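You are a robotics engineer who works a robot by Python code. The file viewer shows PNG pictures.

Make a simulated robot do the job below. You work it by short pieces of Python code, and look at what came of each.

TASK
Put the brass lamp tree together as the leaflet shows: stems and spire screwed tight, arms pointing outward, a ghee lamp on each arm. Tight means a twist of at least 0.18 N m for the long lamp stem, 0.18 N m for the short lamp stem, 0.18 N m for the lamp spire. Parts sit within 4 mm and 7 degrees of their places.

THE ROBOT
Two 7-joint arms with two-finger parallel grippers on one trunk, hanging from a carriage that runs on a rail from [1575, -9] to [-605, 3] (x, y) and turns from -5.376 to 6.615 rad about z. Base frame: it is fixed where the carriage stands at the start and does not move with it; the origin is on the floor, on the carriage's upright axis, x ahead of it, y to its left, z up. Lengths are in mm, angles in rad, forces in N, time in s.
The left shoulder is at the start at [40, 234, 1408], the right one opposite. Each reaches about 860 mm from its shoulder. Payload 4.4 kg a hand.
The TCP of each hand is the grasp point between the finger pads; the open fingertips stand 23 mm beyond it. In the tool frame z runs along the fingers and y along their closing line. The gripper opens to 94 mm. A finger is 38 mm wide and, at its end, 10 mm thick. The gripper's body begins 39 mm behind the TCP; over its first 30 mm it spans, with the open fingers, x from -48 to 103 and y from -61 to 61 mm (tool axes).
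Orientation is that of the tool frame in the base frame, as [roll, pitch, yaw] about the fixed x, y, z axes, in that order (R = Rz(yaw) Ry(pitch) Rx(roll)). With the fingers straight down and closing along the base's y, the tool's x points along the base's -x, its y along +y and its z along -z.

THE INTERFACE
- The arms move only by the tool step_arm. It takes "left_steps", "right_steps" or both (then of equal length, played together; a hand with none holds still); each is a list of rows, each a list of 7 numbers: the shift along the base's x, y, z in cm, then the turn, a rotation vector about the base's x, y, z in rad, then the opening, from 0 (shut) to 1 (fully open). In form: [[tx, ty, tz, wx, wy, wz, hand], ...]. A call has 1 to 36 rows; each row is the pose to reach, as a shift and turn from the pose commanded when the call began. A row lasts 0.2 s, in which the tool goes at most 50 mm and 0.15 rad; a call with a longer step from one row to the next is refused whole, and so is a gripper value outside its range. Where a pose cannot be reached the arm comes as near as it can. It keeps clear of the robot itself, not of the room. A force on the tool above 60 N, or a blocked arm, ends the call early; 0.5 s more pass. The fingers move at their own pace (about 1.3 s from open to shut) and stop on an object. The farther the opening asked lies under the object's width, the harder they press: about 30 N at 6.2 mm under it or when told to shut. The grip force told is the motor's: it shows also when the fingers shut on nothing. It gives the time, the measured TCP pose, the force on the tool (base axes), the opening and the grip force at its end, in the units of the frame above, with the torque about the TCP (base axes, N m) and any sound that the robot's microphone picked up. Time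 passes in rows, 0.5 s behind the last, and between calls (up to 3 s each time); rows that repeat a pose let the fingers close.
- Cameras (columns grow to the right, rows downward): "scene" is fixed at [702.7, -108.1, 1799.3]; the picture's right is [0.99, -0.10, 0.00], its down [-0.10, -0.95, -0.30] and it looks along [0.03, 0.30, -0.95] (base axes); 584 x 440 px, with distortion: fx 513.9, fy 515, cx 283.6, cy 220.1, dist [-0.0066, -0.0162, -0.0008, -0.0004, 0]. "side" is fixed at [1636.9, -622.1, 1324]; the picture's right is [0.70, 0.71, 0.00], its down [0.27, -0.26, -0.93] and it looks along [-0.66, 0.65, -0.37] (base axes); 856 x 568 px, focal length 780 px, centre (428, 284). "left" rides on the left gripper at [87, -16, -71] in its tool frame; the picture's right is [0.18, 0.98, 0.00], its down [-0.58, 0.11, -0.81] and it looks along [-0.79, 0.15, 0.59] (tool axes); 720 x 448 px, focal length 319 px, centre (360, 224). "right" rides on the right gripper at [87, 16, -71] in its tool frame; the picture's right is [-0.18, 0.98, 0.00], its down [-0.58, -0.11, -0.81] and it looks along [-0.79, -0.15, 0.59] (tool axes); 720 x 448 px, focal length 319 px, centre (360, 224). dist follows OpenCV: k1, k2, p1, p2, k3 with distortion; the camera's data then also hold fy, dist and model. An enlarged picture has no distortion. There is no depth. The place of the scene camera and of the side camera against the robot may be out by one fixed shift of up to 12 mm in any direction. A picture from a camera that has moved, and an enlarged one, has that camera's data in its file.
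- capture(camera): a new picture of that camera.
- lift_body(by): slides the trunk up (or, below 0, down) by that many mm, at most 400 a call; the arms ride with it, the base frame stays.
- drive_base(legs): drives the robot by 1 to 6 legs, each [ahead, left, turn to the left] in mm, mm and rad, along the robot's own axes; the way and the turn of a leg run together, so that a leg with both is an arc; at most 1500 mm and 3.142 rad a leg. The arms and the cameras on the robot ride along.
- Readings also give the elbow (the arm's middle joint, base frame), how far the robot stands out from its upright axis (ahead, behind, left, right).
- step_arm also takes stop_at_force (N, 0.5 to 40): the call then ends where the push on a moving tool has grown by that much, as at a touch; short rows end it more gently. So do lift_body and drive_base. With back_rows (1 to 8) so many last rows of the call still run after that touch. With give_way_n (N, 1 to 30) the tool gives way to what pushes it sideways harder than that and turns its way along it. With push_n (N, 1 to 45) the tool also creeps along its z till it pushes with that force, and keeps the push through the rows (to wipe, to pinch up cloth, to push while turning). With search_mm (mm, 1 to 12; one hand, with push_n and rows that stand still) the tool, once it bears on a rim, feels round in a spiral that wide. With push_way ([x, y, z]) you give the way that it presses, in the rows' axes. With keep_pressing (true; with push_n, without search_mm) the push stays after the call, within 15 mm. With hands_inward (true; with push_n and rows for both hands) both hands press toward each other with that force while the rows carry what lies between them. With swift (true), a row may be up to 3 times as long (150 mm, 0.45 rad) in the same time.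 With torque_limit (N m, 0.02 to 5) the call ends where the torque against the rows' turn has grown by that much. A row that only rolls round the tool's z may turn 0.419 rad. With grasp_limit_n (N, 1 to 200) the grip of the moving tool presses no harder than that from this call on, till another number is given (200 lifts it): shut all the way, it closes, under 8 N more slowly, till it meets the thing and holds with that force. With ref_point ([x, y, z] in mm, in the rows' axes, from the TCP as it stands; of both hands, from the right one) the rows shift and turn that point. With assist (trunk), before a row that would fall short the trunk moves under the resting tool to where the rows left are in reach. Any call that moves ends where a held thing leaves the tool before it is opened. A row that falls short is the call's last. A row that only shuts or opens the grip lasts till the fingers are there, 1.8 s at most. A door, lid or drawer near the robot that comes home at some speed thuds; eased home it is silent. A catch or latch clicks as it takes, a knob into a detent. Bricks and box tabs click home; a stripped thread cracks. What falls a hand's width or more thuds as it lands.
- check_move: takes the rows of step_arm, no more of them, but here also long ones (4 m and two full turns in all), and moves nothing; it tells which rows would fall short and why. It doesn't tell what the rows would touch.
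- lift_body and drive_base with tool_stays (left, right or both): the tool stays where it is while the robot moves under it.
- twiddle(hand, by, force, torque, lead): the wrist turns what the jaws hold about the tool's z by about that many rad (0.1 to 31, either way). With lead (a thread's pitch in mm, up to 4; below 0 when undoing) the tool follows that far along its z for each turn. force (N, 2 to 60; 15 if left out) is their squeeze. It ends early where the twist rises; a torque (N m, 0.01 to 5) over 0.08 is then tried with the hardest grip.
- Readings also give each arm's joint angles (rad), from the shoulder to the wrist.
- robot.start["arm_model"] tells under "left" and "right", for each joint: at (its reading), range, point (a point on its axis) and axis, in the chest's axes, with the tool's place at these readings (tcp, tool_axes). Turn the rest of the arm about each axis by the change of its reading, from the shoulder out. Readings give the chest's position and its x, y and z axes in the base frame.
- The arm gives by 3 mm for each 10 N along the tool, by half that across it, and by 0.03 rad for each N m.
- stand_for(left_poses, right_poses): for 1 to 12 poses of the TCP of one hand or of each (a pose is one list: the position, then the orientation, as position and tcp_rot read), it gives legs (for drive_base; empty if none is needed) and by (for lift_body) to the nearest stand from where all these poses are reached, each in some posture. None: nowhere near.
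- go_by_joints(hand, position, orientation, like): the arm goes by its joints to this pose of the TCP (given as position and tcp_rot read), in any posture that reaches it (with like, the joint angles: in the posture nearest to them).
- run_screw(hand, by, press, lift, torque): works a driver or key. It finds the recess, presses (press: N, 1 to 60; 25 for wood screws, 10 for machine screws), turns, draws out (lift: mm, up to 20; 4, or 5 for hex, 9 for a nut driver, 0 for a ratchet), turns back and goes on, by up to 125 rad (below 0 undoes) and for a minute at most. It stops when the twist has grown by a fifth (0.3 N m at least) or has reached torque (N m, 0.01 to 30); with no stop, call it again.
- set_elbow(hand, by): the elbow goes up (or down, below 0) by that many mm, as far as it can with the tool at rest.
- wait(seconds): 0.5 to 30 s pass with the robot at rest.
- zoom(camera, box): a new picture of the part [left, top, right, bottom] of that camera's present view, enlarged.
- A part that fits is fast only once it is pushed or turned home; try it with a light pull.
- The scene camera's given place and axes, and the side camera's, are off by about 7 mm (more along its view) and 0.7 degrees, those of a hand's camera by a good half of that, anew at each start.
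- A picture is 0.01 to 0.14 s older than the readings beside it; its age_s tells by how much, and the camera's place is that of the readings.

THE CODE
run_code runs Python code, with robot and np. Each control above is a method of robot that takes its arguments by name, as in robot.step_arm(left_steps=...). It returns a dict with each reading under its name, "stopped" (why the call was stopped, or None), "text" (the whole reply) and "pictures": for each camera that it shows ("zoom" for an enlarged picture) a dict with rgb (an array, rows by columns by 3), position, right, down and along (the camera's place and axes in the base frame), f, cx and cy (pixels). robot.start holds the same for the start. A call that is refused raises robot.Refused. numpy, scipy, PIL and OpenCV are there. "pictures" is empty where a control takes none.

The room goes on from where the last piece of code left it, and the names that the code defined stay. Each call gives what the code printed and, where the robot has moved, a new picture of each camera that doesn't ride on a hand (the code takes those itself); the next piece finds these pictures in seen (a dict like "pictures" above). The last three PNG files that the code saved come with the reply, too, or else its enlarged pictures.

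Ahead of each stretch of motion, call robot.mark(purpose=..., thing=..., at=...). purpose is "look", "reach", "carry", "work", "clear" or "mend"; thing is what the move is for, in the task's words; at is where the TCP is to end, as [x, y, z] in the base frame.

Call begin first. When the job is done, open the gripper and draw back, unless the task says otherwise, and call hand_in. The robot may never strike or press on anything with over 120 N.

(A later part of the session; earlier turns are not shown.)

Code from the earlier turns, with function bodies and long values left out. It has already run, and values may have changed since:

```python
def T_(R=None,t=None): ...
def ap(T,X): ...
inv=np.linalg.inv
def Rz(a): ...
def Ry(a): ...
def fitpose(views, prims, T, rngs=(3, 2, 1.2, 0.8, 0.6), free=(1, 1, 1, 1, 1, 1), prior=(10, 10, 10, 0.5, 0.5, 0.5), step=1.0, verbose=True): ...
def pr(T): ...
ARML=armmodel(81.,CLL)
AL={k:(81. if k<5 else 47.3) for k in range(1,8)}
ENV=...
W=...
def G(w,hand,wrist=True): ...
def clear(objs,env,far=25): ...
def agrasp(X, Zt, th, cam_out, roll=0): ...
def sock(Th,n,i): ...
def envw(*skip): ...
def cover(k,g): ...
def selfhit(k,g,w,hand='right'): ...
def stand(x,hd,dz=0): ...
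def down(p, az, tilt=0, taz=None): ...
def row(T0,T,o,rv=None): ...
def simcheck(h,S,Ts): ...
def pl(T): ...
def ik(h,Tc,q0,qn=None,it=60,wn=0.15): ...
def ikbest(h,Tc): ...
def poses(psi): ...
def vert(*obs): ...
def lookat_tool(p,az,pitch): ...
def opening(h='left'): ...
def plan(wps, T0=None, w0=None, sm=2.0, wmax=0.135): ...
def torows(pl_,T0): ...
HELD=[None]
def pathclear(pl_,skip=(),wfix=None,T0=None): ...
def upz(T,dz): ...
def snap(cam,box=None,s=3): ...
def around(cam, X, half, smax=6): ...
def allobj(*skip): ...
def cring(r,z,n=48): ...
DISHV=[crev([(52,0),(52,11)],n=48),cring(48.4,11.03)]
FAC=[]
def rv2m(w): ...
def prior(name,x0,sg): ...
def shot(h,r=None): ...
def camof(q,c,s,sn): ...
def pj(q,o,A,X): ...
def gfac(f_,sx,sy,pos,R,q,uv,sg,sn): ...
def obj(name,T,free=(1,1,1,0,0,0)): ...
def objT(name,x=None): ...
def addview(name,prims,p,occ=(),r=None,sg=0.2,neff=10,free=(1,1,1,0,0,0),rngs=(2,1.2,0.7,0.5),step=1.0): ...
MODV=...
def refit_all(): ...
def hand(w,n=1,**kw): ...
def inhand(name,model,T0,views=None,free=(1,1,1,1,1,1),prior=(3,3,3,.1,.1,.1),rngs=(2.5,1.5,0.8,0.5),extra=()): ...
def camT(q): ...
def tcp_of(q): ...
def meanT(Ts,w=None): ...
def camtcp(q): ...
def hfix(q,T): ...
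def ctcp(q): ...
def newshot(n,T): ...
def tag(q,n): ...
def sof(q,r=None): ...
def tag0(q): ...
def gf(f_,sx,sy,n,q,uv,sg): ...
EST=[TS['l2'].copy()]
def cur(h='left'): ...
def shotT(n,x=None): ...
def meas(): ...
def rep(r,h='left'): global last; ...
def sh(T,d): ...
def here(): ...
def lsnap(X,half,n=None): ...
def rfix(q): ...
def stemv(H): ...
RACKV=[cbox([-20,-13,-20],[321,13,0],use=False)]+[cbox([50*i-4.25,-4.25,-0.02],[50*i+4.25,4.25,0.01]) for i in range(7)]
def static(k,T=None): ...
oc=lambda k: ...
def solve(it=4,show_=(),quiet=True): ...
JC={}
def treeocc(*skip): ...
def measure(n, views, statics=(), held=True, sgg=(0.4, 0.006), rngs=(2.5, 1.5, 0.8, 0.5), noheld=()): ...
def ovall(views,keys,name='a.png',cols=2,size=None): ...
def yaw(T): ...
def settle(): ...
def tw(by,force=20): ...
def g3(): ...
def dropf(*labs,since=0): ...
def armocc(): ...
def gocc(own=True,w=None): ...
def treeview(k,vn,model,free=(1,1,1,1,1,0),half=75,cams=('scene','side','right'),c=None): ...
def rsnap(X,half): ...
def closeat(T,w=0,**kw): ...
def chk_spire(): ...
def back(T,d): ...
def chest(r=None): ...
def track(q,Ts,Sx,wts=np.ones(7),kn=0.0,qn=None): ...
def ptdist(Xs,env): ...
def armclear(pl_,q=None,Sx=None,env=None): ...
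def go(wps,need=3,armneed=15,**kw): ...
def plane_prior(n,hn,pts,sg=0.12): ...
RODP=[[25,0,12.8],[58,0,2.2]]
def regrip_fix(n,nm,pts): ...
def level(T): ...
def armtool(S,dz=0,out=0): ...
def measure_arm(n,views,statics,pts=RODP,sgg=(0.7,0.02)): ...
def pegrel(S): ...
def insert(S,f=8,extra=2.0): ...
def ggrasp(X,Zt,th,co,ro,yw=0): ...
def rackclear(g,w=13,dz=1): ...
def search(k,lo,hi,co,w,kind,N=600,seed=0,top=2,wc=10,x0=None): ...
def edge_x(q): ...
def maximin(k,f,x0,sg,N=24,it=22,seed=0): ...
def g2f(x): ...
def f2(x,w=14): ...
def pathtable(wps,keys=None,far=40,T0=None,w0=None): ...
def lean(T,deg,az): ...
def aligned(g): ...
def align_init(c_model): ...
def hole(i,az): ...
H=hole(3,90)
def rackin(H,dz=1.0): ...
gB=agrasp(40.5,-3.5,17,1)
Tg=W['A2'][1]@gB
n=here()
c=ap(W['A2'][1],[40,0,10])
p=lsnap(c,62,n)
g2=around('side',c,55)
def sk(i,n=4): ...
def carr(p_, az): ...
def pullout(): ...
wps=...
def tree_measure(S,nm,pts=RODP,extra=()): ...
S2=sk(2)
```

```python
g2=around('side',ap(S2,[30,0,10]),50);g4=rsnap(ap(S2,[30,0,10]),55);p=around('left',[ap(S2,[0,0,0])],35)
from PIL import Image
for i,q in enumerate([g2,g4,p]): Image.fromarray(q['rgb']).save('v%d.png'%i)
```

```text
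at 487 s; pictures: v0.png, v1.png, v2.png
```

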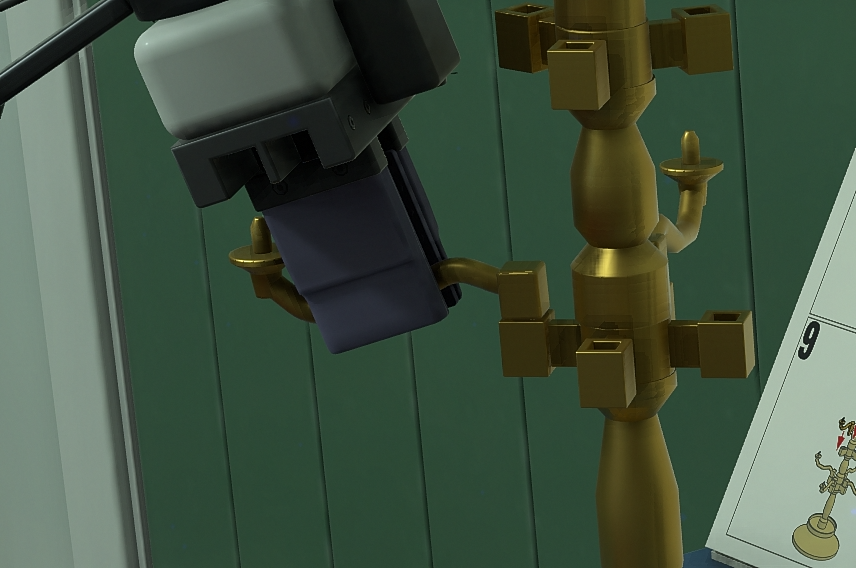

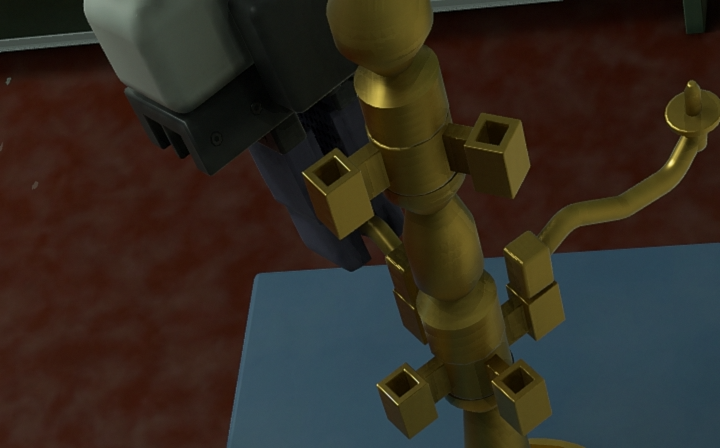

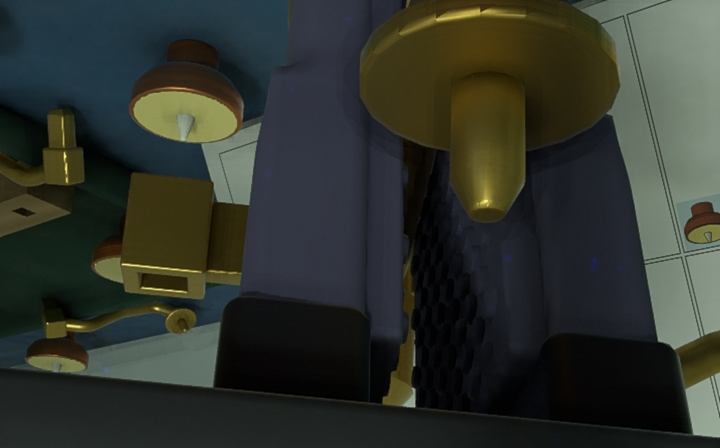

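```python
print(RODP)
TA=W['A3'][1];print(pr(TA))
env=envw('A3','A2')
def fA3(x):
    X,Zt,th,ro=x;g=agrasp(X,Zt,th,1,ro);T=TA@g
    c=clear([(G(26,'left'),T)],env,far=8);c2=clear([(G(12,'left'),T)],env,far=8)
    g0=agrasp(X,Zt,th,1,0)
    cv=cover(3,g);rc=rackclear(g0,26);sh_=selfhit(3,g,26,'left')
    return (min(c[0],c2[0],rc+2,sh_+2,cv[2]*8)-0.03*abs(ro),c,c2,cv,rc,sh_)
for x in [(-8,2,0,0),(-10,2,0,0),(-6,3,0,0),(-10,2,-10,0),(-10,3,0,10),(-10,3,0,-10),(-4,4,-10,0)]: print(x,fA3(x))
print(maximin(3,fA3,(-8,3,0,0),(4,2,8,5),N=16,it=8))
```

```text
[[25, 0, 12.8], [58, 0, 2.2]]
([718.32, 276.28, 757.41], [-34.58, 7.67, -21.44])
(-8, 2, 0, 0) (-3.7, (-3.7, 'rim', 3), (-2.1, 'rim', 3), (4, 8.9, 0.87), 3.0, 8)
(-10, 2, 0, 0) (-2.7, (-2.7, 'rim', 3), (-0.7, 'rim', 3), (2, 8.6, 0.87), 3.0, 8)
(-6, 3, 0, 0) (-3.9, (-3.9, 'rim', 3), (-3.2, 'rim', 3), (6, 8.3, 0.8), 4.0, 8)
(-10, 2, -10, 0) (-0.9, (-0.9, 'rim', 3), (1.1, 'rim', 3), (1, 5.3, 0.75), 2.3, 8)
(-10, 3, 0, 10) (-3.0, (-2.7, 'rim', 3), (-0.0, 'rim', 3), (2, 7.6, 0.8), 4.0, 8)
(-10, 3, 0, -10) (-4.1, (-3.8, 'rim', 4), (-0.7, 'rim', 3), (2, 7.6, 0.8), 4.0, 8)
(-4, 4, -10, 0) (-3.9, (-3.9, 'rim', 3), (-3.7, 'rim', 3), (7, 4.9, 0.68), 3.1, 8)
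(np.float64(3.5723147424963893), (3.8, 'rim', 3), (5.6, 'rim', 3), (0, 0, 0.53), 2.6, 8, array([-16.33,   1.42,  -5.91,   7.59]))
at 487 s; pictures: none, as the robot has not moved
```

```python
def fA3(x,w=21):
    X,Zt,th,ro=x;g=agrasp(X,Zt,th,1,ro);T=TA@g
    c=clear([(G(w,'left'),T)],env,far=8);c2=clear([(G(12,'left'),T)],env,far=8)
    g0=agrasp(X,Zt,th,1,0)
    return (c,c2,cover(3,g),rackclear(g0,22))
for x in [(-14,1.5,-5,0),(-15,1.5,-5,0),(-14,2,-10,0),(-14,1.5,-8,5),(-14,2,-15,0),(-13,2,-15,0),(-15,2,-10,0)]: print(x,fA3(x))
gR=agrasp(40.5,-3.5,19,1);gB=agrasp(-14.5,2,-10,1)
for i in range(1,8):
    H=hole(i,270);e2={k:v for k,v in env.items() if k not in('rack',)}
    print(i,H[:3,3],'rod',clear([(G(22,'left'),H@gR)],e2,far=30),'block',clear([(G(22,'left'),H@gB)],e2,far=30),'arm',clear([(ARML,H)],{k:v for k,v in e2.items() if k!='tray'},far=30))
print(list(ENV),list(W))
S0=sk(0);print(pr(S0))
for th in (15,17,19,21): 
    g=agrasp(40.5,-3.5,th,1);print(th,clear([(G(8,'left'),S0@g),(G(24,'left'),S0@g),(G(8,'left'),upz(S0@g,22))],env,far=30),clear([(G(8,'left'),sk(3)@g),(G(24,'left'),sk(3)@g),(G(8,'left'),upz(sk(3)@g,22))],env,far=30),selfhit(3,g,8,'left'),cover(3,g))
```

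```text
(-14, 1.5, -5, 0) ((1.9, 'rim', 3), (3.6, 'rim', 3), (0, 0, 0.69), 2.4)
(-15, 1.5, -5, 0) ((2.1, 'rim', 4), (4.0, 'rim', 3), (0, 0, 0.63), 2.5)
(-14, 2, -10, 0) ((1.3, 'leaflet', 12), (1.3, 'leaflet', 12), (0, 0, 0.57), 2.8)
(-14, 1.5, -8, 5) ((2.8, 'rim', 3), (4.0, 'rim', 3), (0, 0, 0.63), 2.3)
(-14, 2, -15, 0) ((-2.5, 'leaflet', 12), (-2.5, 'leaflet', 12), (0, 0, 0.49), 2.7)
(-13, 2, -15, 0) ((-2.6, 'leaflet', 12), (-2.6, 'leaflet', 12), (0, 0, 0.54), 2.6)
(-15, 2, -10, 0) ((0.8, 'leaflet', 12), (0.8, 'leaflet', 12), (0, 0, 0.51), 3.0)
1 [780.02 300.26 765.48] rod (10.4, 'tray', 3) block (9.8, 'L4', 0) arm (9.1, 'table', 1)
2 [830.02 299.92 765.48] rod (-1.2, 'L5', 3) block (15.7, 'L4', 1) arm (-5.9, 'L5', 9)
3 [880.02 299.58 765.48] rod (1.0, 'L5', 1) block (18.8, 'tray', 3) arm (7.1, 'L5', 10)
4 [930.02 299.23 765.48] rod (10.4, 'tray', 3) block (18.8, 'tray', 3) arm (9.1, 'table', 1)
5 [980.02 298.89 765.48] rod (10.4, 'tray', 3) block (18.8, 'tray', 3) arm (9.1, 'table', 1)
6 [1030.02  298.55  765.48] rod (10.4, 'tray', 3) block (18.8, 'tray', 3) arm (9.1, 'table', 1)
7 [1080.02  298.2   765.48] rod (-4.9, 'A7', 3) block (4.9, 'A6', 3) arm (-3.1, 'A7', 2)
['table', 'tray', 'rim', 'rack', 'leaflet', 'wall', 'rail', 'battens'] ['base', 'dish', 'long', 'short', 'spire', 'hub4', 'hub3', 'A1', 'L1', 'A2', 'L2', 'A3', 'L3', 'A4', 'L4', 'A5', 'L5', 'A6', 'L6', 'A7', 'L7']
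([480.92, 188.05, 909.41], [0.0, 0.0, 43.08])
15 (5.9, 'hub3', 8) (3.8, 'hub3', 8) 4.0 (36, 9.5, 0.0)
17 (7.8, 'hub3', 8) (6.1, 'hub3', 8) 3.1 (36, 9.6, 0.0)
19 (9.8, 'hub3', 8) (8.4, 'hub3', 8) 2.0 (35, 9.5, 0.0)
21 (11.8, 'hub3', 8) (12.1, 'hub4', 0) 1.4 (36, 9.6, 0.0)
at 487 s; pictures: none, as the robot has not moved
```

```python
gA3=agrasp(-15.5,1.5,-3,1,5);TG=TA@gA3
print(fA3((-15.5,1.5,-3,5)),pr(TG),clear([(G(21,'left'),TG)],{k:env[k] for k in('leaflet','rail','L4','L6','L7')},far=40))
sv=HELD[0];HELD[0]=None;Wsv=W['A2'];W['A2']=(ARML,S2@T_(Ry(0.025),[0,0,0.4]))
T0=cur()
wp=[(back(T0,42),24,12),(down([415,45,985],250,15),24,35),(down([520,50,965],285,8),22,45),(down([660,200,880],330,10,50),21,45),(back(TG,70),21,35),(back(TG,32),21,16)]
pathtable(wp,w0=22);pl=go(wp,dry=True)
HELD[0]=sv;W['A2']=Wsv
```

```text
((2.9, 'rim', 3), (4.4, 'rim', 3), (0, 0, 0.65), 2.5) ([710.17, 293.21, 780.29], [150.59, 5.06, -19.95]) (15.8, 'L4', 6)
27 {'A2': (5.0, 1, 0), 'hub3': (9.0, 8, 0), 'hub4': (12.7, 0, 0), 'rim': (14.9, 3, 26), 'A3': (18.6, 3, 26), 'leaflet': (19.7, 8, 26), 'rack': (21.6, 3, 26)}
arm (89, 'leaflet', 24) (0.18, 'j2', 18) [ 0.02 -0.16  0.38  1.43 -0.54 -1.74  0.93] [ 849.   78. 1040.]
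rows 27 clear grip (-2.9, 'A2', 0, 0) held (99,)
at 487 s; pictures: scene, side
```

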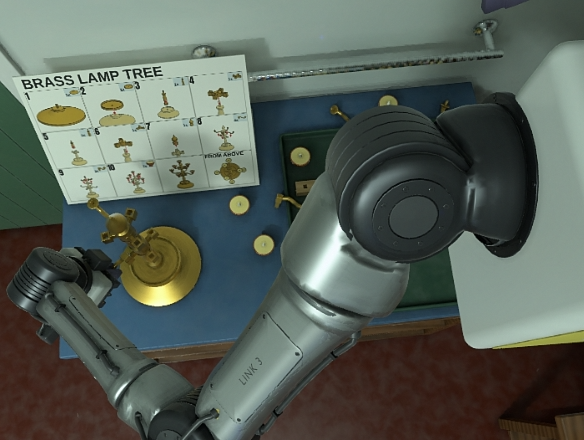

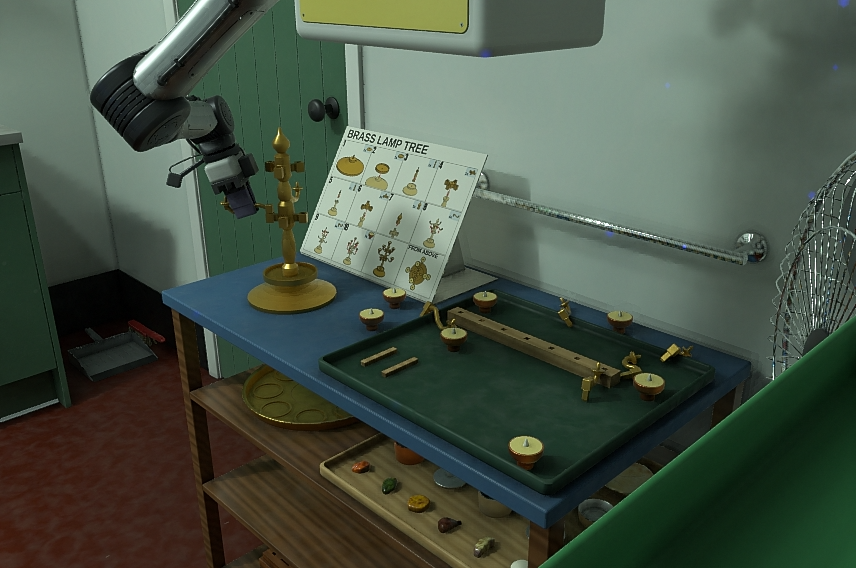

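```python
L3=lambda T:[float(x) for x in T[:3,3]]
robot.mark(purpose='clear',thing='long arm in the four-socket hub',at=L3(back(cur(),42)))
hand(22);HELD[0]=None;W['A2']=(ARML,S2@T_(Ry(0.025),[0,0,0.4]))
T0=cur()
wp=[(back(T0,42),24,12),(down([415,45,985],250,15),24,35),(down([520,50,965],285,8),22,45),(down([660,200,880],330,10,50),21,45),(back(TG,70),21,35),(back(TG,32),21,16)]
robot.mark(purpose='reach',thing='third long arm',at=L3(TG))
r=go(wp);settle()
n=here();p=lsnap([ap(TA,[0,0,0]),ap(TA,[81,0,20])],30,n);g2=around('side',ap(TA,[30,0,10]),70)
measure(n,[p,g2],[('A3','A3_',MODV['A3']),('rack','rack_',RACKV)],held=False)
print(pr(W['A3'][1]));ovall([p,g2],['A3'])
```

```text
t 488.9 stop: None | pos [402.  113.5 927.3] F [ 0.  -0.8  1.7] M [ 0.01 -0.01 -0.04] w 22.0 gf 0.0 q [-0.73  0.49  0.87  1.55  1.16 -1.38 -1.6 ] elb [ 594. -146. 1159.]
arm (88, 'leaflet', 24) (0.18, 'j2', 18) [ 0.02 -0.16  0.39  1.43 -0.54 -1.74  0.93] [ 850.   78. 1039.]
rows 27 clear grip (3.7, 'A2', 0, 5) held (99,)
t 494.9 stop: None | pos [720.  306.2 807.2] F [-0.3 -0.1 -0.8] M [-0.02 -0.01 -0.01] w 21.6 gf 0.1 q [ 0.02 -0.18  0.41  1.42 -0.56 -1.73  0.92] elb [ 855.   83. 1040.]
   off [ 2.1  -1.08 -0.94] [-0.01 -0.04 -0.26]
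t 495.9 stop: None | pos [719.7 306.6 807.4] F [-0.2  0.4 -0.9] M [ 0.01 -0.02  0.  ] w 21.6 gf 0.2 q [ 0.02 -0.18  0.41  1.42 -0.56 -1.73  0.92] elb [ 855.   83. 1040.]
no view rack left
bad [('A3_left', 4.0)]
left [-1.53  4.7  -4.48] [-0.06 -0.33  0.01] sd [0.1  0.14 0.12] [0.03 0.03 0.03]
oA3_ ([718.52, 276.01, 757.92], [-34.31, 7.9, -21.26]) [0.18 0.21 0.26]
orack_ ([780.0, 300.2, 765.55], [-0.0, 0.0, -0.39]) [0.12 0.15 0.17]
l24 [ 0.34  0.86 -0.56] [0.37 0.29 0.35]
tcp ([719.39, 307.49, 807.01], [150.62, 5.04, -20.12])
([718.52, 276.01, 757.92], [-34.31, 7.9, -21.26])
at 496 s; pictures: scene, side, a.png
```

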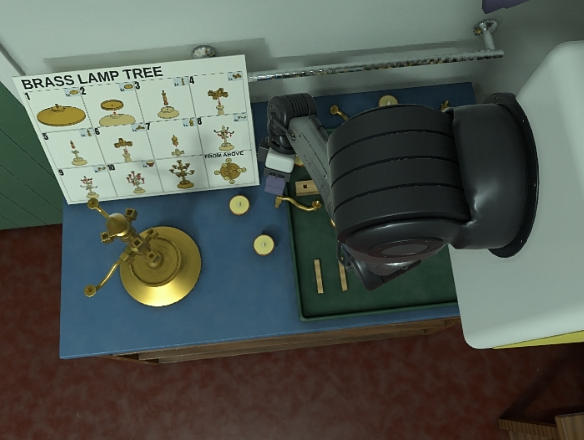

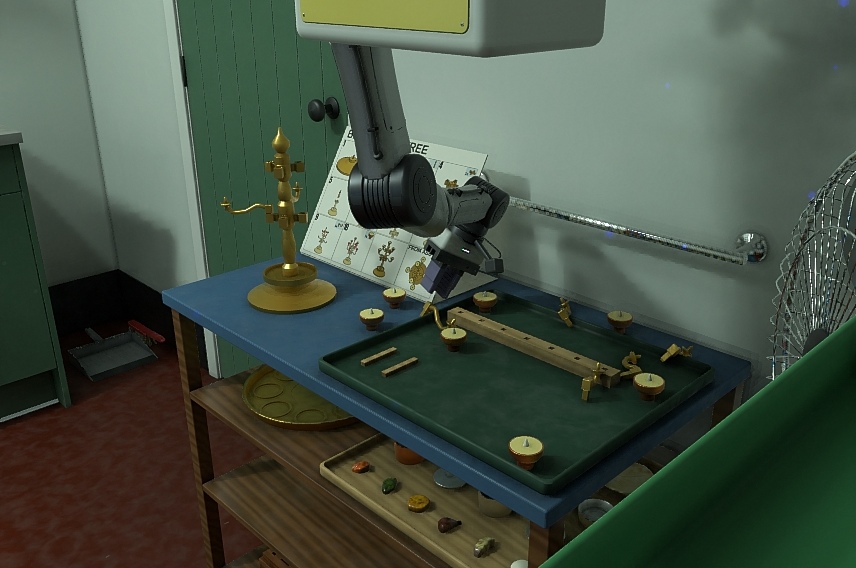

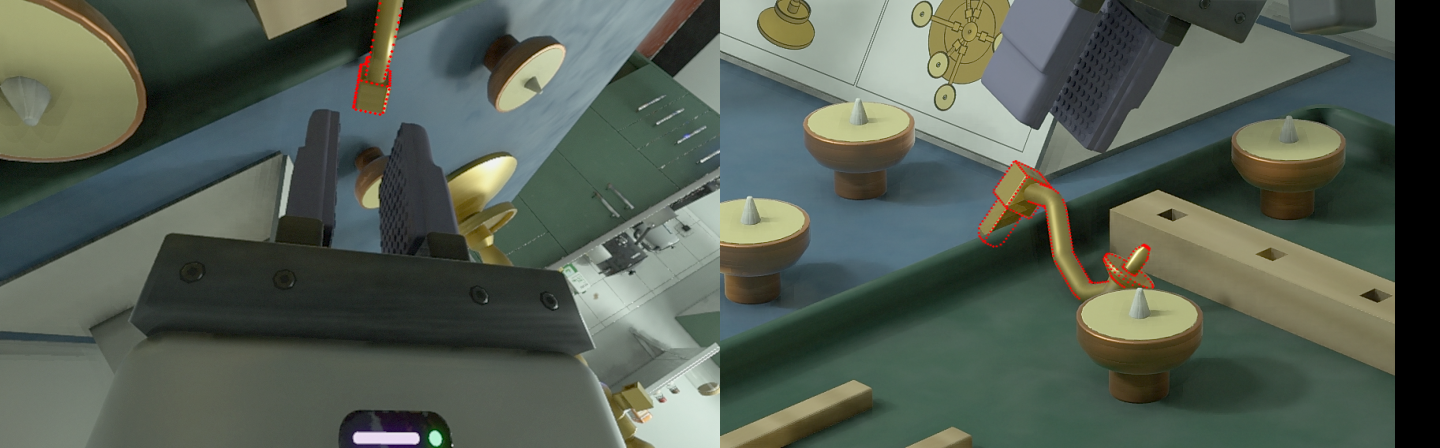

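```python
TA=W['A3'][1]
print([f[3] for f in FAC[-6:]])
FAC[:]=[f for f in FAC if not(f[3]=='A3_left' and n in f[0])]
p=lsnap([ap(TA,[0,0,5]),ap(TA,[25,0,12])],22,n)
measure(n,[p],[('A3','A3_',MODV['A3'])],held=False)
ovall([p,g2],['A3']);TA=W['A3'][1];TG=TA@gA3
print('target in tool',pr(inv(cur())@TG))
```

```text
['dishTleft', 'plane', 'prior l24', 'A3_left', 'A3_side', 'rack_side']
Traceback (most recent call last):
  File "code110", line 5, in <module>
    measure(n,[p],[('A3','A3_',MODV['A3'])],held=False)
    ~~~~~~~^^^^^^^^^^^^^^^^^^^^^^^^^^^^^^^^^^^^^^^^^^^^
  File "code59", line 43, in measure
    solve(4,out+[n]);EST[0]=shotT(n);print('tcp',pr(cur()))
    ~~~~~^^^^^^^^^^^
  File "code59", line 15, in solve
    H[np.ix_(id_,id_)]+=w*J.T@J;b[id_]+=w*J.T@r0
                                        ~~~~~^~~
ValueError: matmul: Input operand 1 has a mismatch in its core dimension 0, with gufunc signature (n?,k),(k,m?)->(n?,m?) (size 183 is different from 144)
at 496 s; pictures: 562_zoom.png
```

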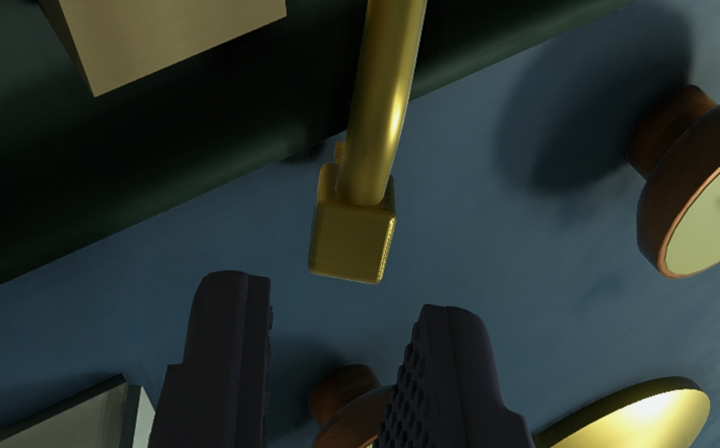

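```python
JC.clear();solve(4,['oA3_',n]);EST[0]=shotT(n);W['A3']=(W['A3'][0],objT('A3_'))
ovall([p,g2],['A3']);TA=W['A3'][1];TG=TA@gA3
print('target in tool',pr(inv(cur())@TG), pr(cur()))
print(clear([(G(21.5,'left'),TG)],envw('A3'),far=8),clear([(G(21.5,'left'),TG)],{'a':W['A3']},far=8))
```

```text
bad []
left [-1.52  4.7  -4.48] [-0.06 -0.33  0.01] sd [0.1  0.14 0.12] [0.03 0.03 0.03]
oA3_ ([718.51, 276.06, 757.91], [-34.06, 7.94, -21.21]) [0.18 0.21 0.26]
l24 [ 0.33  0.66 -0.56] [0.36 0.29 0.34]
target in tool ([-1.18, 1.74, 31.1], [0.46, -0.06, -0.46]) ([719.38, 307.29, 807.01], [150.62, 5.04, -20.13])
(3.0, 'rim', 3) (3.9, 'a', 0)
at 496 s; pictures: a.png
```

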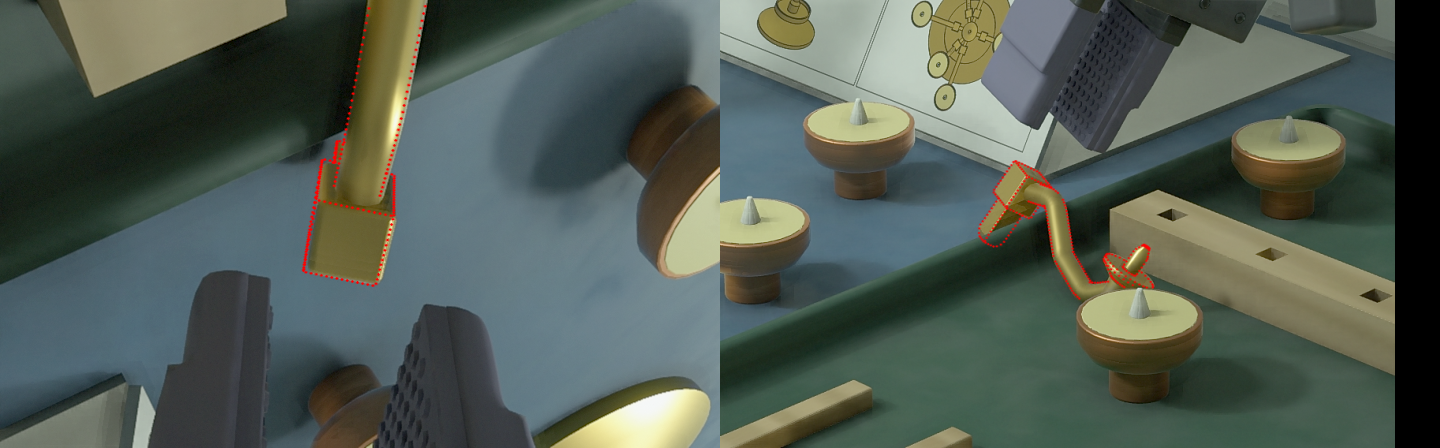

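```python
TG=TG@T_(None,[0,0.4,0])
r=go([(back(TG,18),21.5,6),(TG,21.5,4)],need=1.5,skip=(),stop_at_force=5,sm=1)
n=here();p=lsnap([ap(TA,[0,0,5]),ap(TA,[25,0,12])],22,n);g2=around('side',ap(TA,[20,0,10]),50)
ovall([p,g2],['A3'])
```

```text
arm (88, 'leaflet', 0) (0.23, 'j2', 0) [-0.   -0.15  0.4   1.36 -0.51 -1.66  0.96] [ 843.   71. 1038.]
rows 8 clear grip (2.7, 'rim', 3, 4) held (99,)
t 497.9 stop: None | pos [709.5 291.1 782.1] F [ 0.  -0.1 -0.2] M [0.   0.01 0.01] w 21.6 gf 0.0 q [ 0.01 -0.16  0.43  1.36 -0.53 -1.65  0.94] elb [ 848.   72. 1042.]
   off [-0.31 -1.04  1.47] [-0.12 -0.22  0.02]
at 498 s; pictures: scene, side, a.png
```

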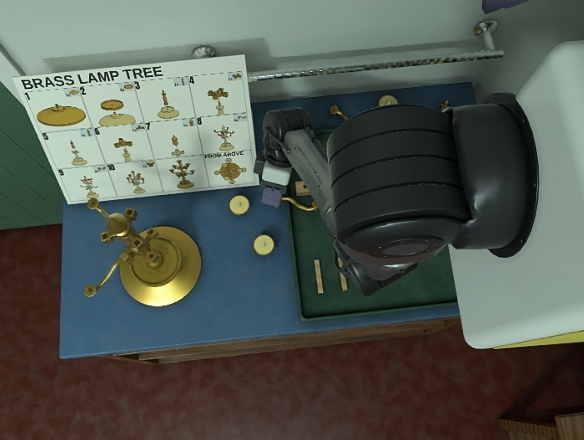

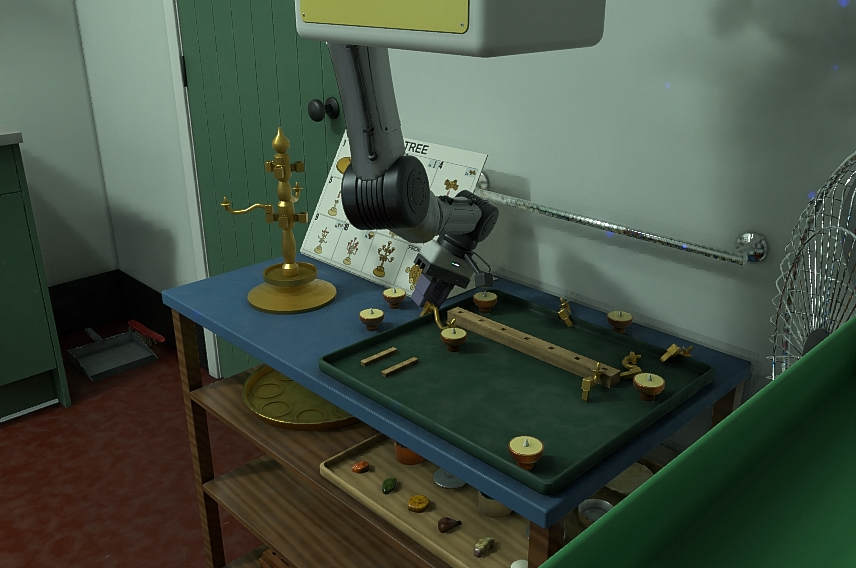

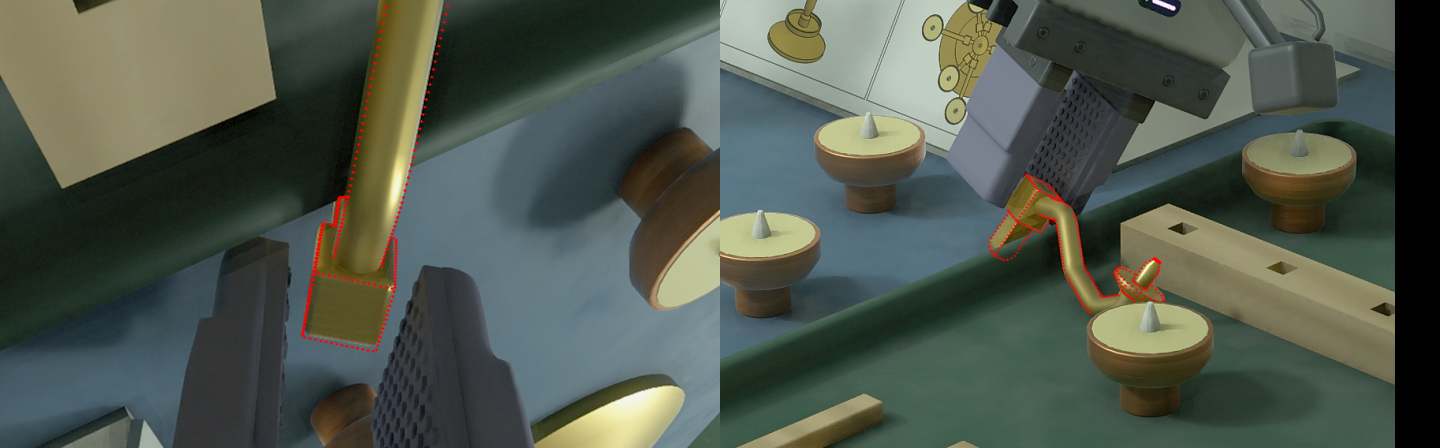

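```python
measure(n,[p,g2],[('A3','A3_',MODV['A3'])],held=False);TA=W['A3'][1];TG=TA@gA3
d=inv(cur())@TG;print('target in tool',pr(d))
print('block in tool',ap(inv(cur())@TA,np.array([[0,0,0],[0,0,15],[6.3,0,0],[-6.3,0,0]])))
```

```text
bad []
left [-1.52  4.71 -4.47] [-0.07 -0.32  0.01] sd [0.1  0.14 0.12] [0.03 0.03 0.03]
oA3_ ([718.53, 276.07, 757.83], [-33.98, 7.94, -21.21]) [0.17 0.18 0.22]
l25 [-0.25  0.06  0.37] [0.38 0.26 0.32]
tcp ([709.9, 292.15, 781.98], [151.1, 5.24, -19.75])
target in tool ([0.33, -1.11, 0.58], [0.09, -0.07, -0.03])
block in tool [[15.71 -0.33 25.87]
 [16.51 -1.61 10.94]
 [22.   -0.33 26.21]
 [ 9.42 -0.33 25.53]]
at 498 s; pictures: none, as the robot has not moved
```

```python
closeat(cur()@T_(None,[0.3,-1.2,1.0]))
HELD[0]=('A3',inv(cur())@W['A3'][1]);align_init([0,0,8])
BLK=[[0,0,2],[0,0,14],[-6,0,8],[6,0,8]]
n=here();p=lsnap([ap(TA,[0,0,5]),ap(TA,[25,0,12])],22,n);g2=around('side',ap(TA,[30,0,10]),55)
measure_arm(n,[p,g2],[('rack','rack_',RACKV)],pts=BLK);ovall([p,g2],['A3'])
```

```text
t 498.7 stop: None | pos [710.4 294.2 779.1] F [-0.3 -0.4  0.1] M [ 0.02 -0.01  0.  ] w 12.2 gf 30.2 q [ 0.01 -0.16  0.43  1.35 -0.53 -1.64  0.94] elb [ 849.   74. 1038.]
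bad [('A3l26side', 3.2)]
left [-1.54  4.73 -4.47] [-0.07 -0.33  0.01] sd [0.09 0.14 0.12] [0.03 0.03 0.03]
oA3l26 ([718.79, 277.34, 757.4], [-29.43, 7.81, -22.16]) [0.3  0.24 0.3 ]
orack_ ([780.02, 300.14, 765.55], [-0.0, 0.0, -0.38]) [0.12 0.14 0.16]
l26 [-0.06  0.56  0.06] [0.24 0.19 0.32]
tcp ([710.19, 293.18, 780.56], [151.1, 5.24, -19.74])
in hand ([15.51, -0.04, 24.92], [179.73, -3.41, 0.86])
bad []
left [-1.54  4.73 -4.47] [-0.07 -0.33  0.01] sd [0.09 0.14 0.12] [0.03 0.03 0.03]
in hand ([15.47, 0.0, 24.96], [179.89, -3.41, 0.69]) world ([718.74, 277.31, 757.41], [-29.25, 7.89, -22.01])
at 499 s; pictures: scene, side, a.png
```

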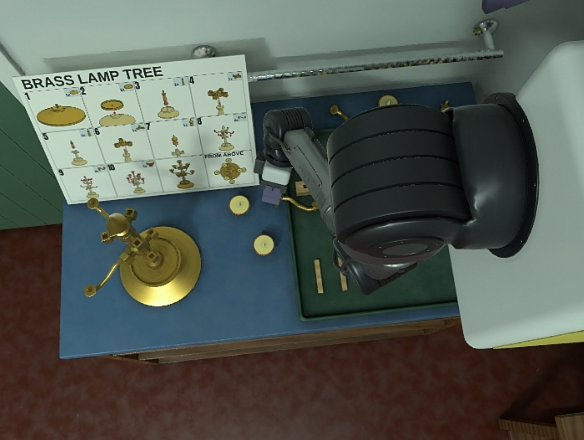

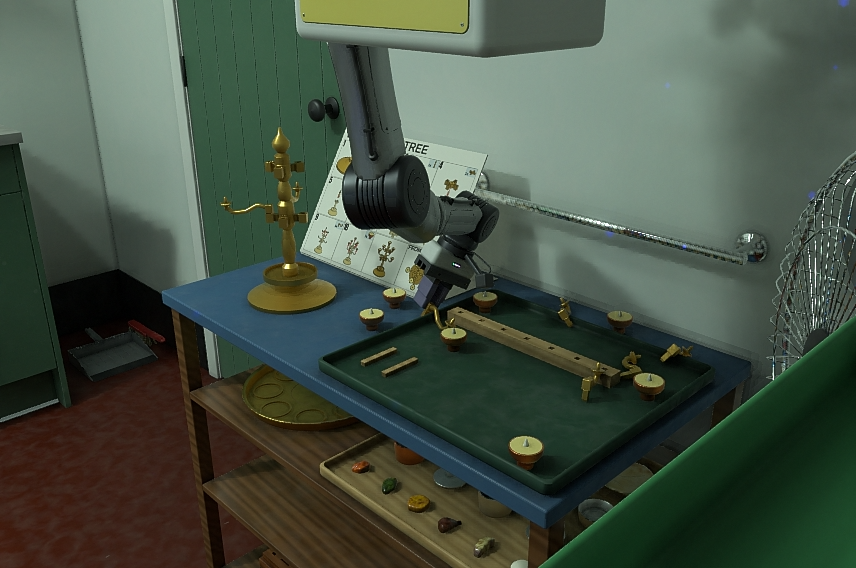

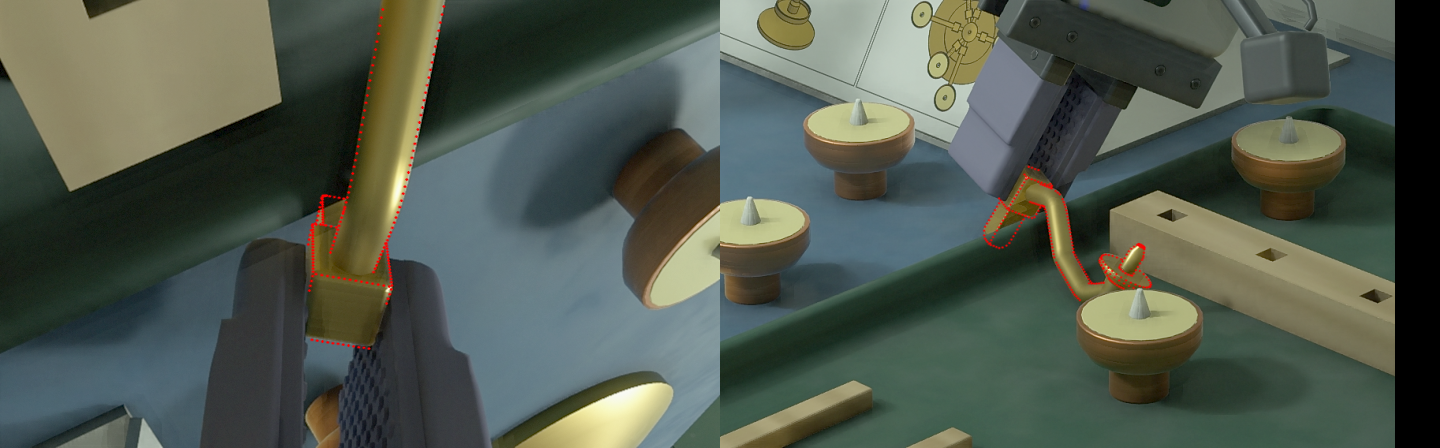

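```python
H=hole(1,270);T0=cur()
wp=[(upz(T0,38),0,9),(carr([755,292,808],-55),0,18),(armtool(H,32),0,14),(armtool(H,21.5),0,6)]
pathtable(wp)
robot.mark(purpose='carry',thing='third long arm to the rack, to grip it anew',at=L3(armtool(H,1)))
r=go(wp,need=None);settle()
n=here();p=lsnap([ap(H,[0,0,5]),ap(H,[15,0,30])],22,n);g2=around('side',ap(H,[30,0,15]),55)
measure_arm(n,[p,g2],[('rack','rack_',RACKV)],pts=BLK);ovall([p,g2],['A3']);H=hole(1,270);pegrel(H)
```

```text
22 {'rim': (2.3, 5, 0), 'tray': (2.8, 7, 0), 'table': (3.8, 1, 0), 'rack': (4.4, 1, 21), 'L4': (11.8, 0, 21), 'leaflet': (17.9, 6, 0)}
arm (90, 'leaflet', 0) (0.24, 'j2', 3) [-0.18  0.01  0.07  1.65  0.03 -1.53 -0.03] [ 791.    6. 1037.]
rows 22 clear grip (99,) held (99,)
t 503.3 stop: None | pos [779.9 315.8 809.5] F [ 0.4 -0.6 -0.2] M [ 0.06  0.03 -0.01] w 12.2 gf 30.2 q [-0.18 -0.01  0.1   1.65  0.02 -1.52 -0.05] elb [ 798.    7. 1040.]
   off [-0.32 -1.11 -1.19] [-0.01 -0.44  0.15]
t 504.3 stop: None | pos [780.  315.5 809.7] F [ 0.  -0.1 -0.5] M [0.05 0.03 0.01] w 12.2 gf 30.3 q [-0.18 -0.01  0.1   1.65  0.02 -1.52 -0.05] elb [ 798.    7. 1040.]
bad []
left [-1.54  4.73 -4.47] [-0.07 -0.33  0.01] sd [0.09 0.13 0.12] [0.03 0.03 0.03]
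oA3l27 ([780.57, 299.07, 786.6], [0.79, 0.31, -89.69]) [0.21 0.29 0.33]
orack_ ([779.99, 300.14, 765.54], [-0.0, 0.0, -0.38]) [0.11 0.13 0.16]
l27 [0.4  0.02 0.06] [0.15 0.22 0.34]
tcp ([780.17, 316.23, 810.43], [-179.65, -3.42, -89.61])
in hand ([15.71, -0.13, 24.81], [-179.57, -3.73, 0.11])
bad []
left [-1.53  4.73 -4.47] [-0.07 -0.33  0.01] sd [0.09 0.13 0.12] [0.03 0.03 0.03]
in hand ([15.66, -0.05, 24.87], [-179.68, -3.72, 0.07]) world ([780.5, 299.11, 786.57], [0.68, 0.3, -89.66])
peg tip in socket frame [0.94 0.72 4.03] angles [0.68, 0.3, 0.73]
at 504 s; pictures: scene, side, a.png
```

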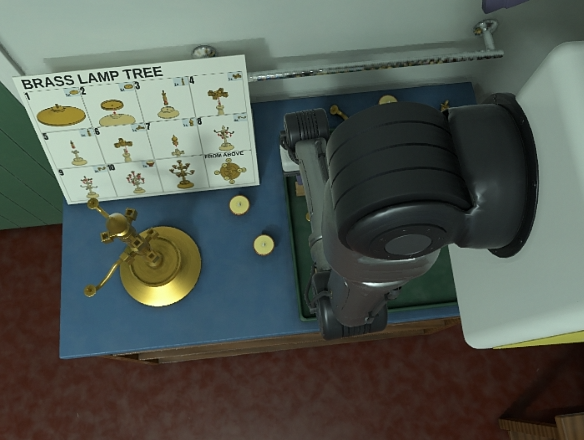

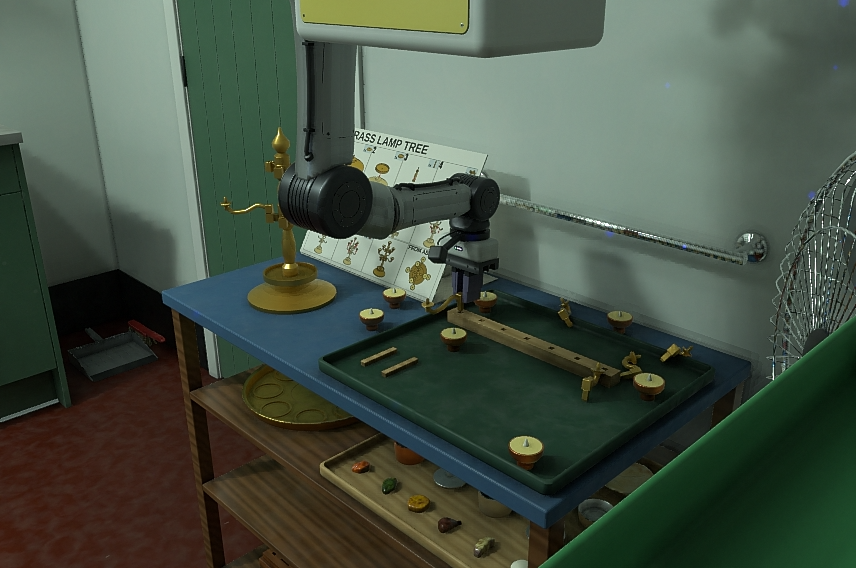

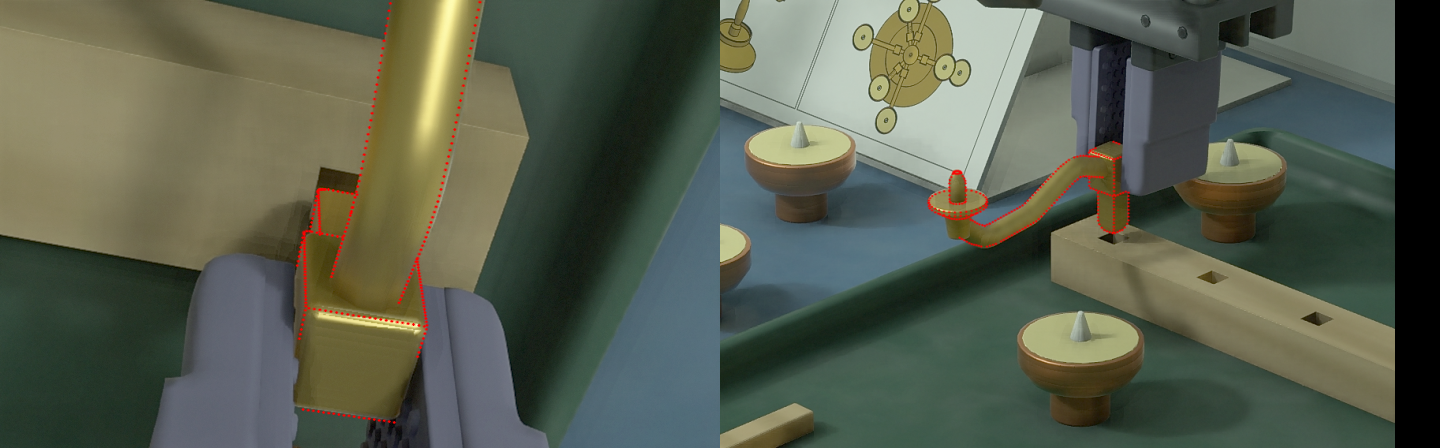

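```python
r=rackin(H)
n=here();g2=around('side',ap(H,[30,0,15]),55);p=lsnap([ap(H,[0,0,5]),ap(H,[15,0,15])],22,n);ovall([p,g2],['A3'])
```

```text
finger to rack (1.7, 'rack', 3)
arm (136, 'leaflet', 9) (0.4, 'j2', 0) [-0.17 -0.    0.09  1.58  0.   -1.47 -0.05] [ 797.   12. 1036.]
rows 9 clear grip (99,) held (99,)
t 506.5 stop: None | pos [780.1 317.3 789.5] F [ 0.3  0.1 -0.4] M [ 0.03 -0.03  0.  ] w 12.2 gf 30.2 q [-0.17 -0.    0.09  1.57  0.   -1.47 -0.05] elb [ 795.   15. 1034.]
   off [-0.03 -0.16 -0.32] [0.04 0.04 0.32]
peg tip in socket frame [  0.04   0.01 -16.1 ] angles [-0.01, 0.01, 0.1]
at 507 s; pictures: scene, side, a.png
```

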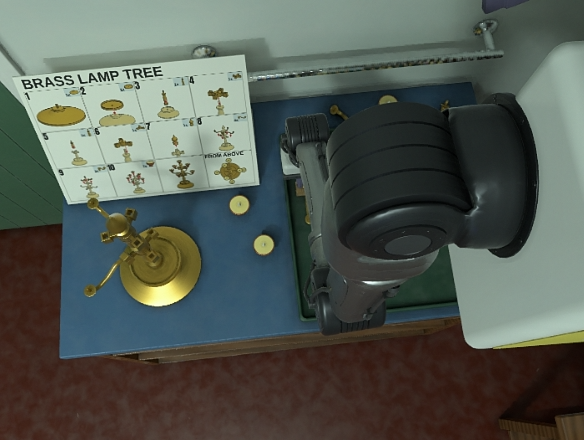

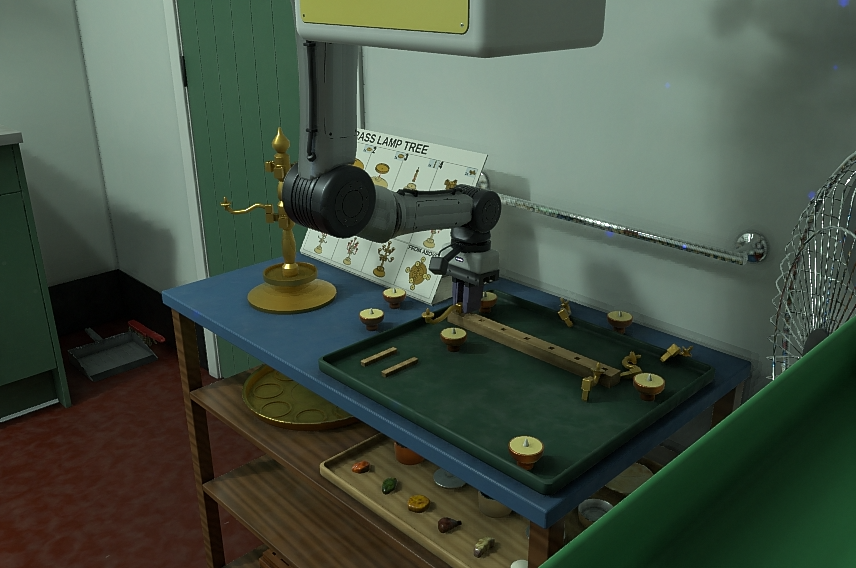

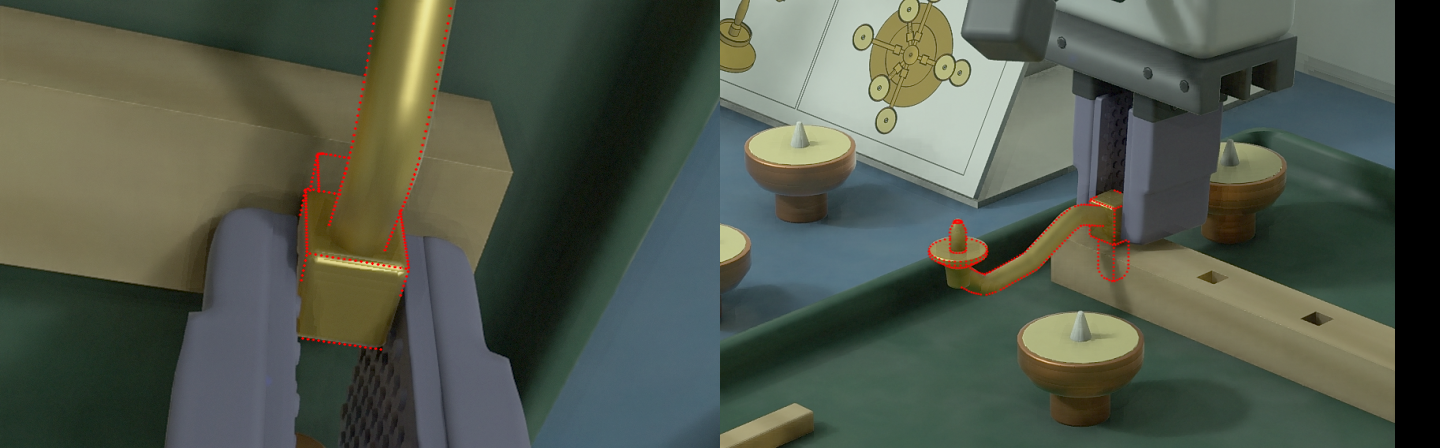

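```python
robot.mark(purpose='reach',thing='rod of the third long arm',at=L3(H@agrasp(40.5,-3.5,18,1)))
hand(24);HELD[0]=None
def restmeasure(k,vn,T0,views_fn,rngs=(3.5,2,1.2,0.7,0.5)):
    n=here();vs=views_fn(n)
    T=fitpose([(q,gocc(q['cam']=='left')+treeocc(k)) for q in vs],MODV[k],T0,free=(1,1,1,1,1,1),prior=(1.,1.,1.,.05,.05,.05),rngs=rngs,verbose=False)
    obj(vn,T,(1,1,1,1,1,1));W[k]=(W[k][0],T)
    measure(n,vs,[(k,vn,MODV[k])],held=False,rngs=(1.2,0.7,0.5));ovall(vs,[k]);return n,vs
n,vs=restmeasure('A3','A3r',H@T_(Ry(0.04),[0,0,0.3]),lambda n:[lsnap([ap(H,[0,0,5]),ap(H,[15,0,15])],22,n),around('side',ap(H,[35,0,15]),55)])
TA=W['A3'][1];print('in hole',pr(inv(H)@TA))
```

```text
t 507.3 stop: None | pos [780.2 317.5 789.3] F [-0.3  0.  -1.1] M [0.   0.   0.01] w 24.0 gf 0.1 q [-0.17 -0.    0.09  1.57  0.   -1.47 -0.05] elb [ 794.   12. 1035.]
bad []
left [-1.53  4.73 -4.47] [-0.07 -0.33  0.01] sd [0.09 0.13 0.12] [0.03 0.03 0.03]
oA3r ([780.46, 299.78, 766.66], [2.17, 1.81, -89.82]) [0.49 0.58 0.45]
l29 [0.03 0.04 0.03] [0.4  0.36 0.41]
tcp ([780.19, 317.37, 790.28], [179.66, -3.71, -90.2])
in hole ([0.36, 0.47, 1.11], [2.17, 1.81, 0.57])
at 507 s; pictures: scene, side, a.png
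```

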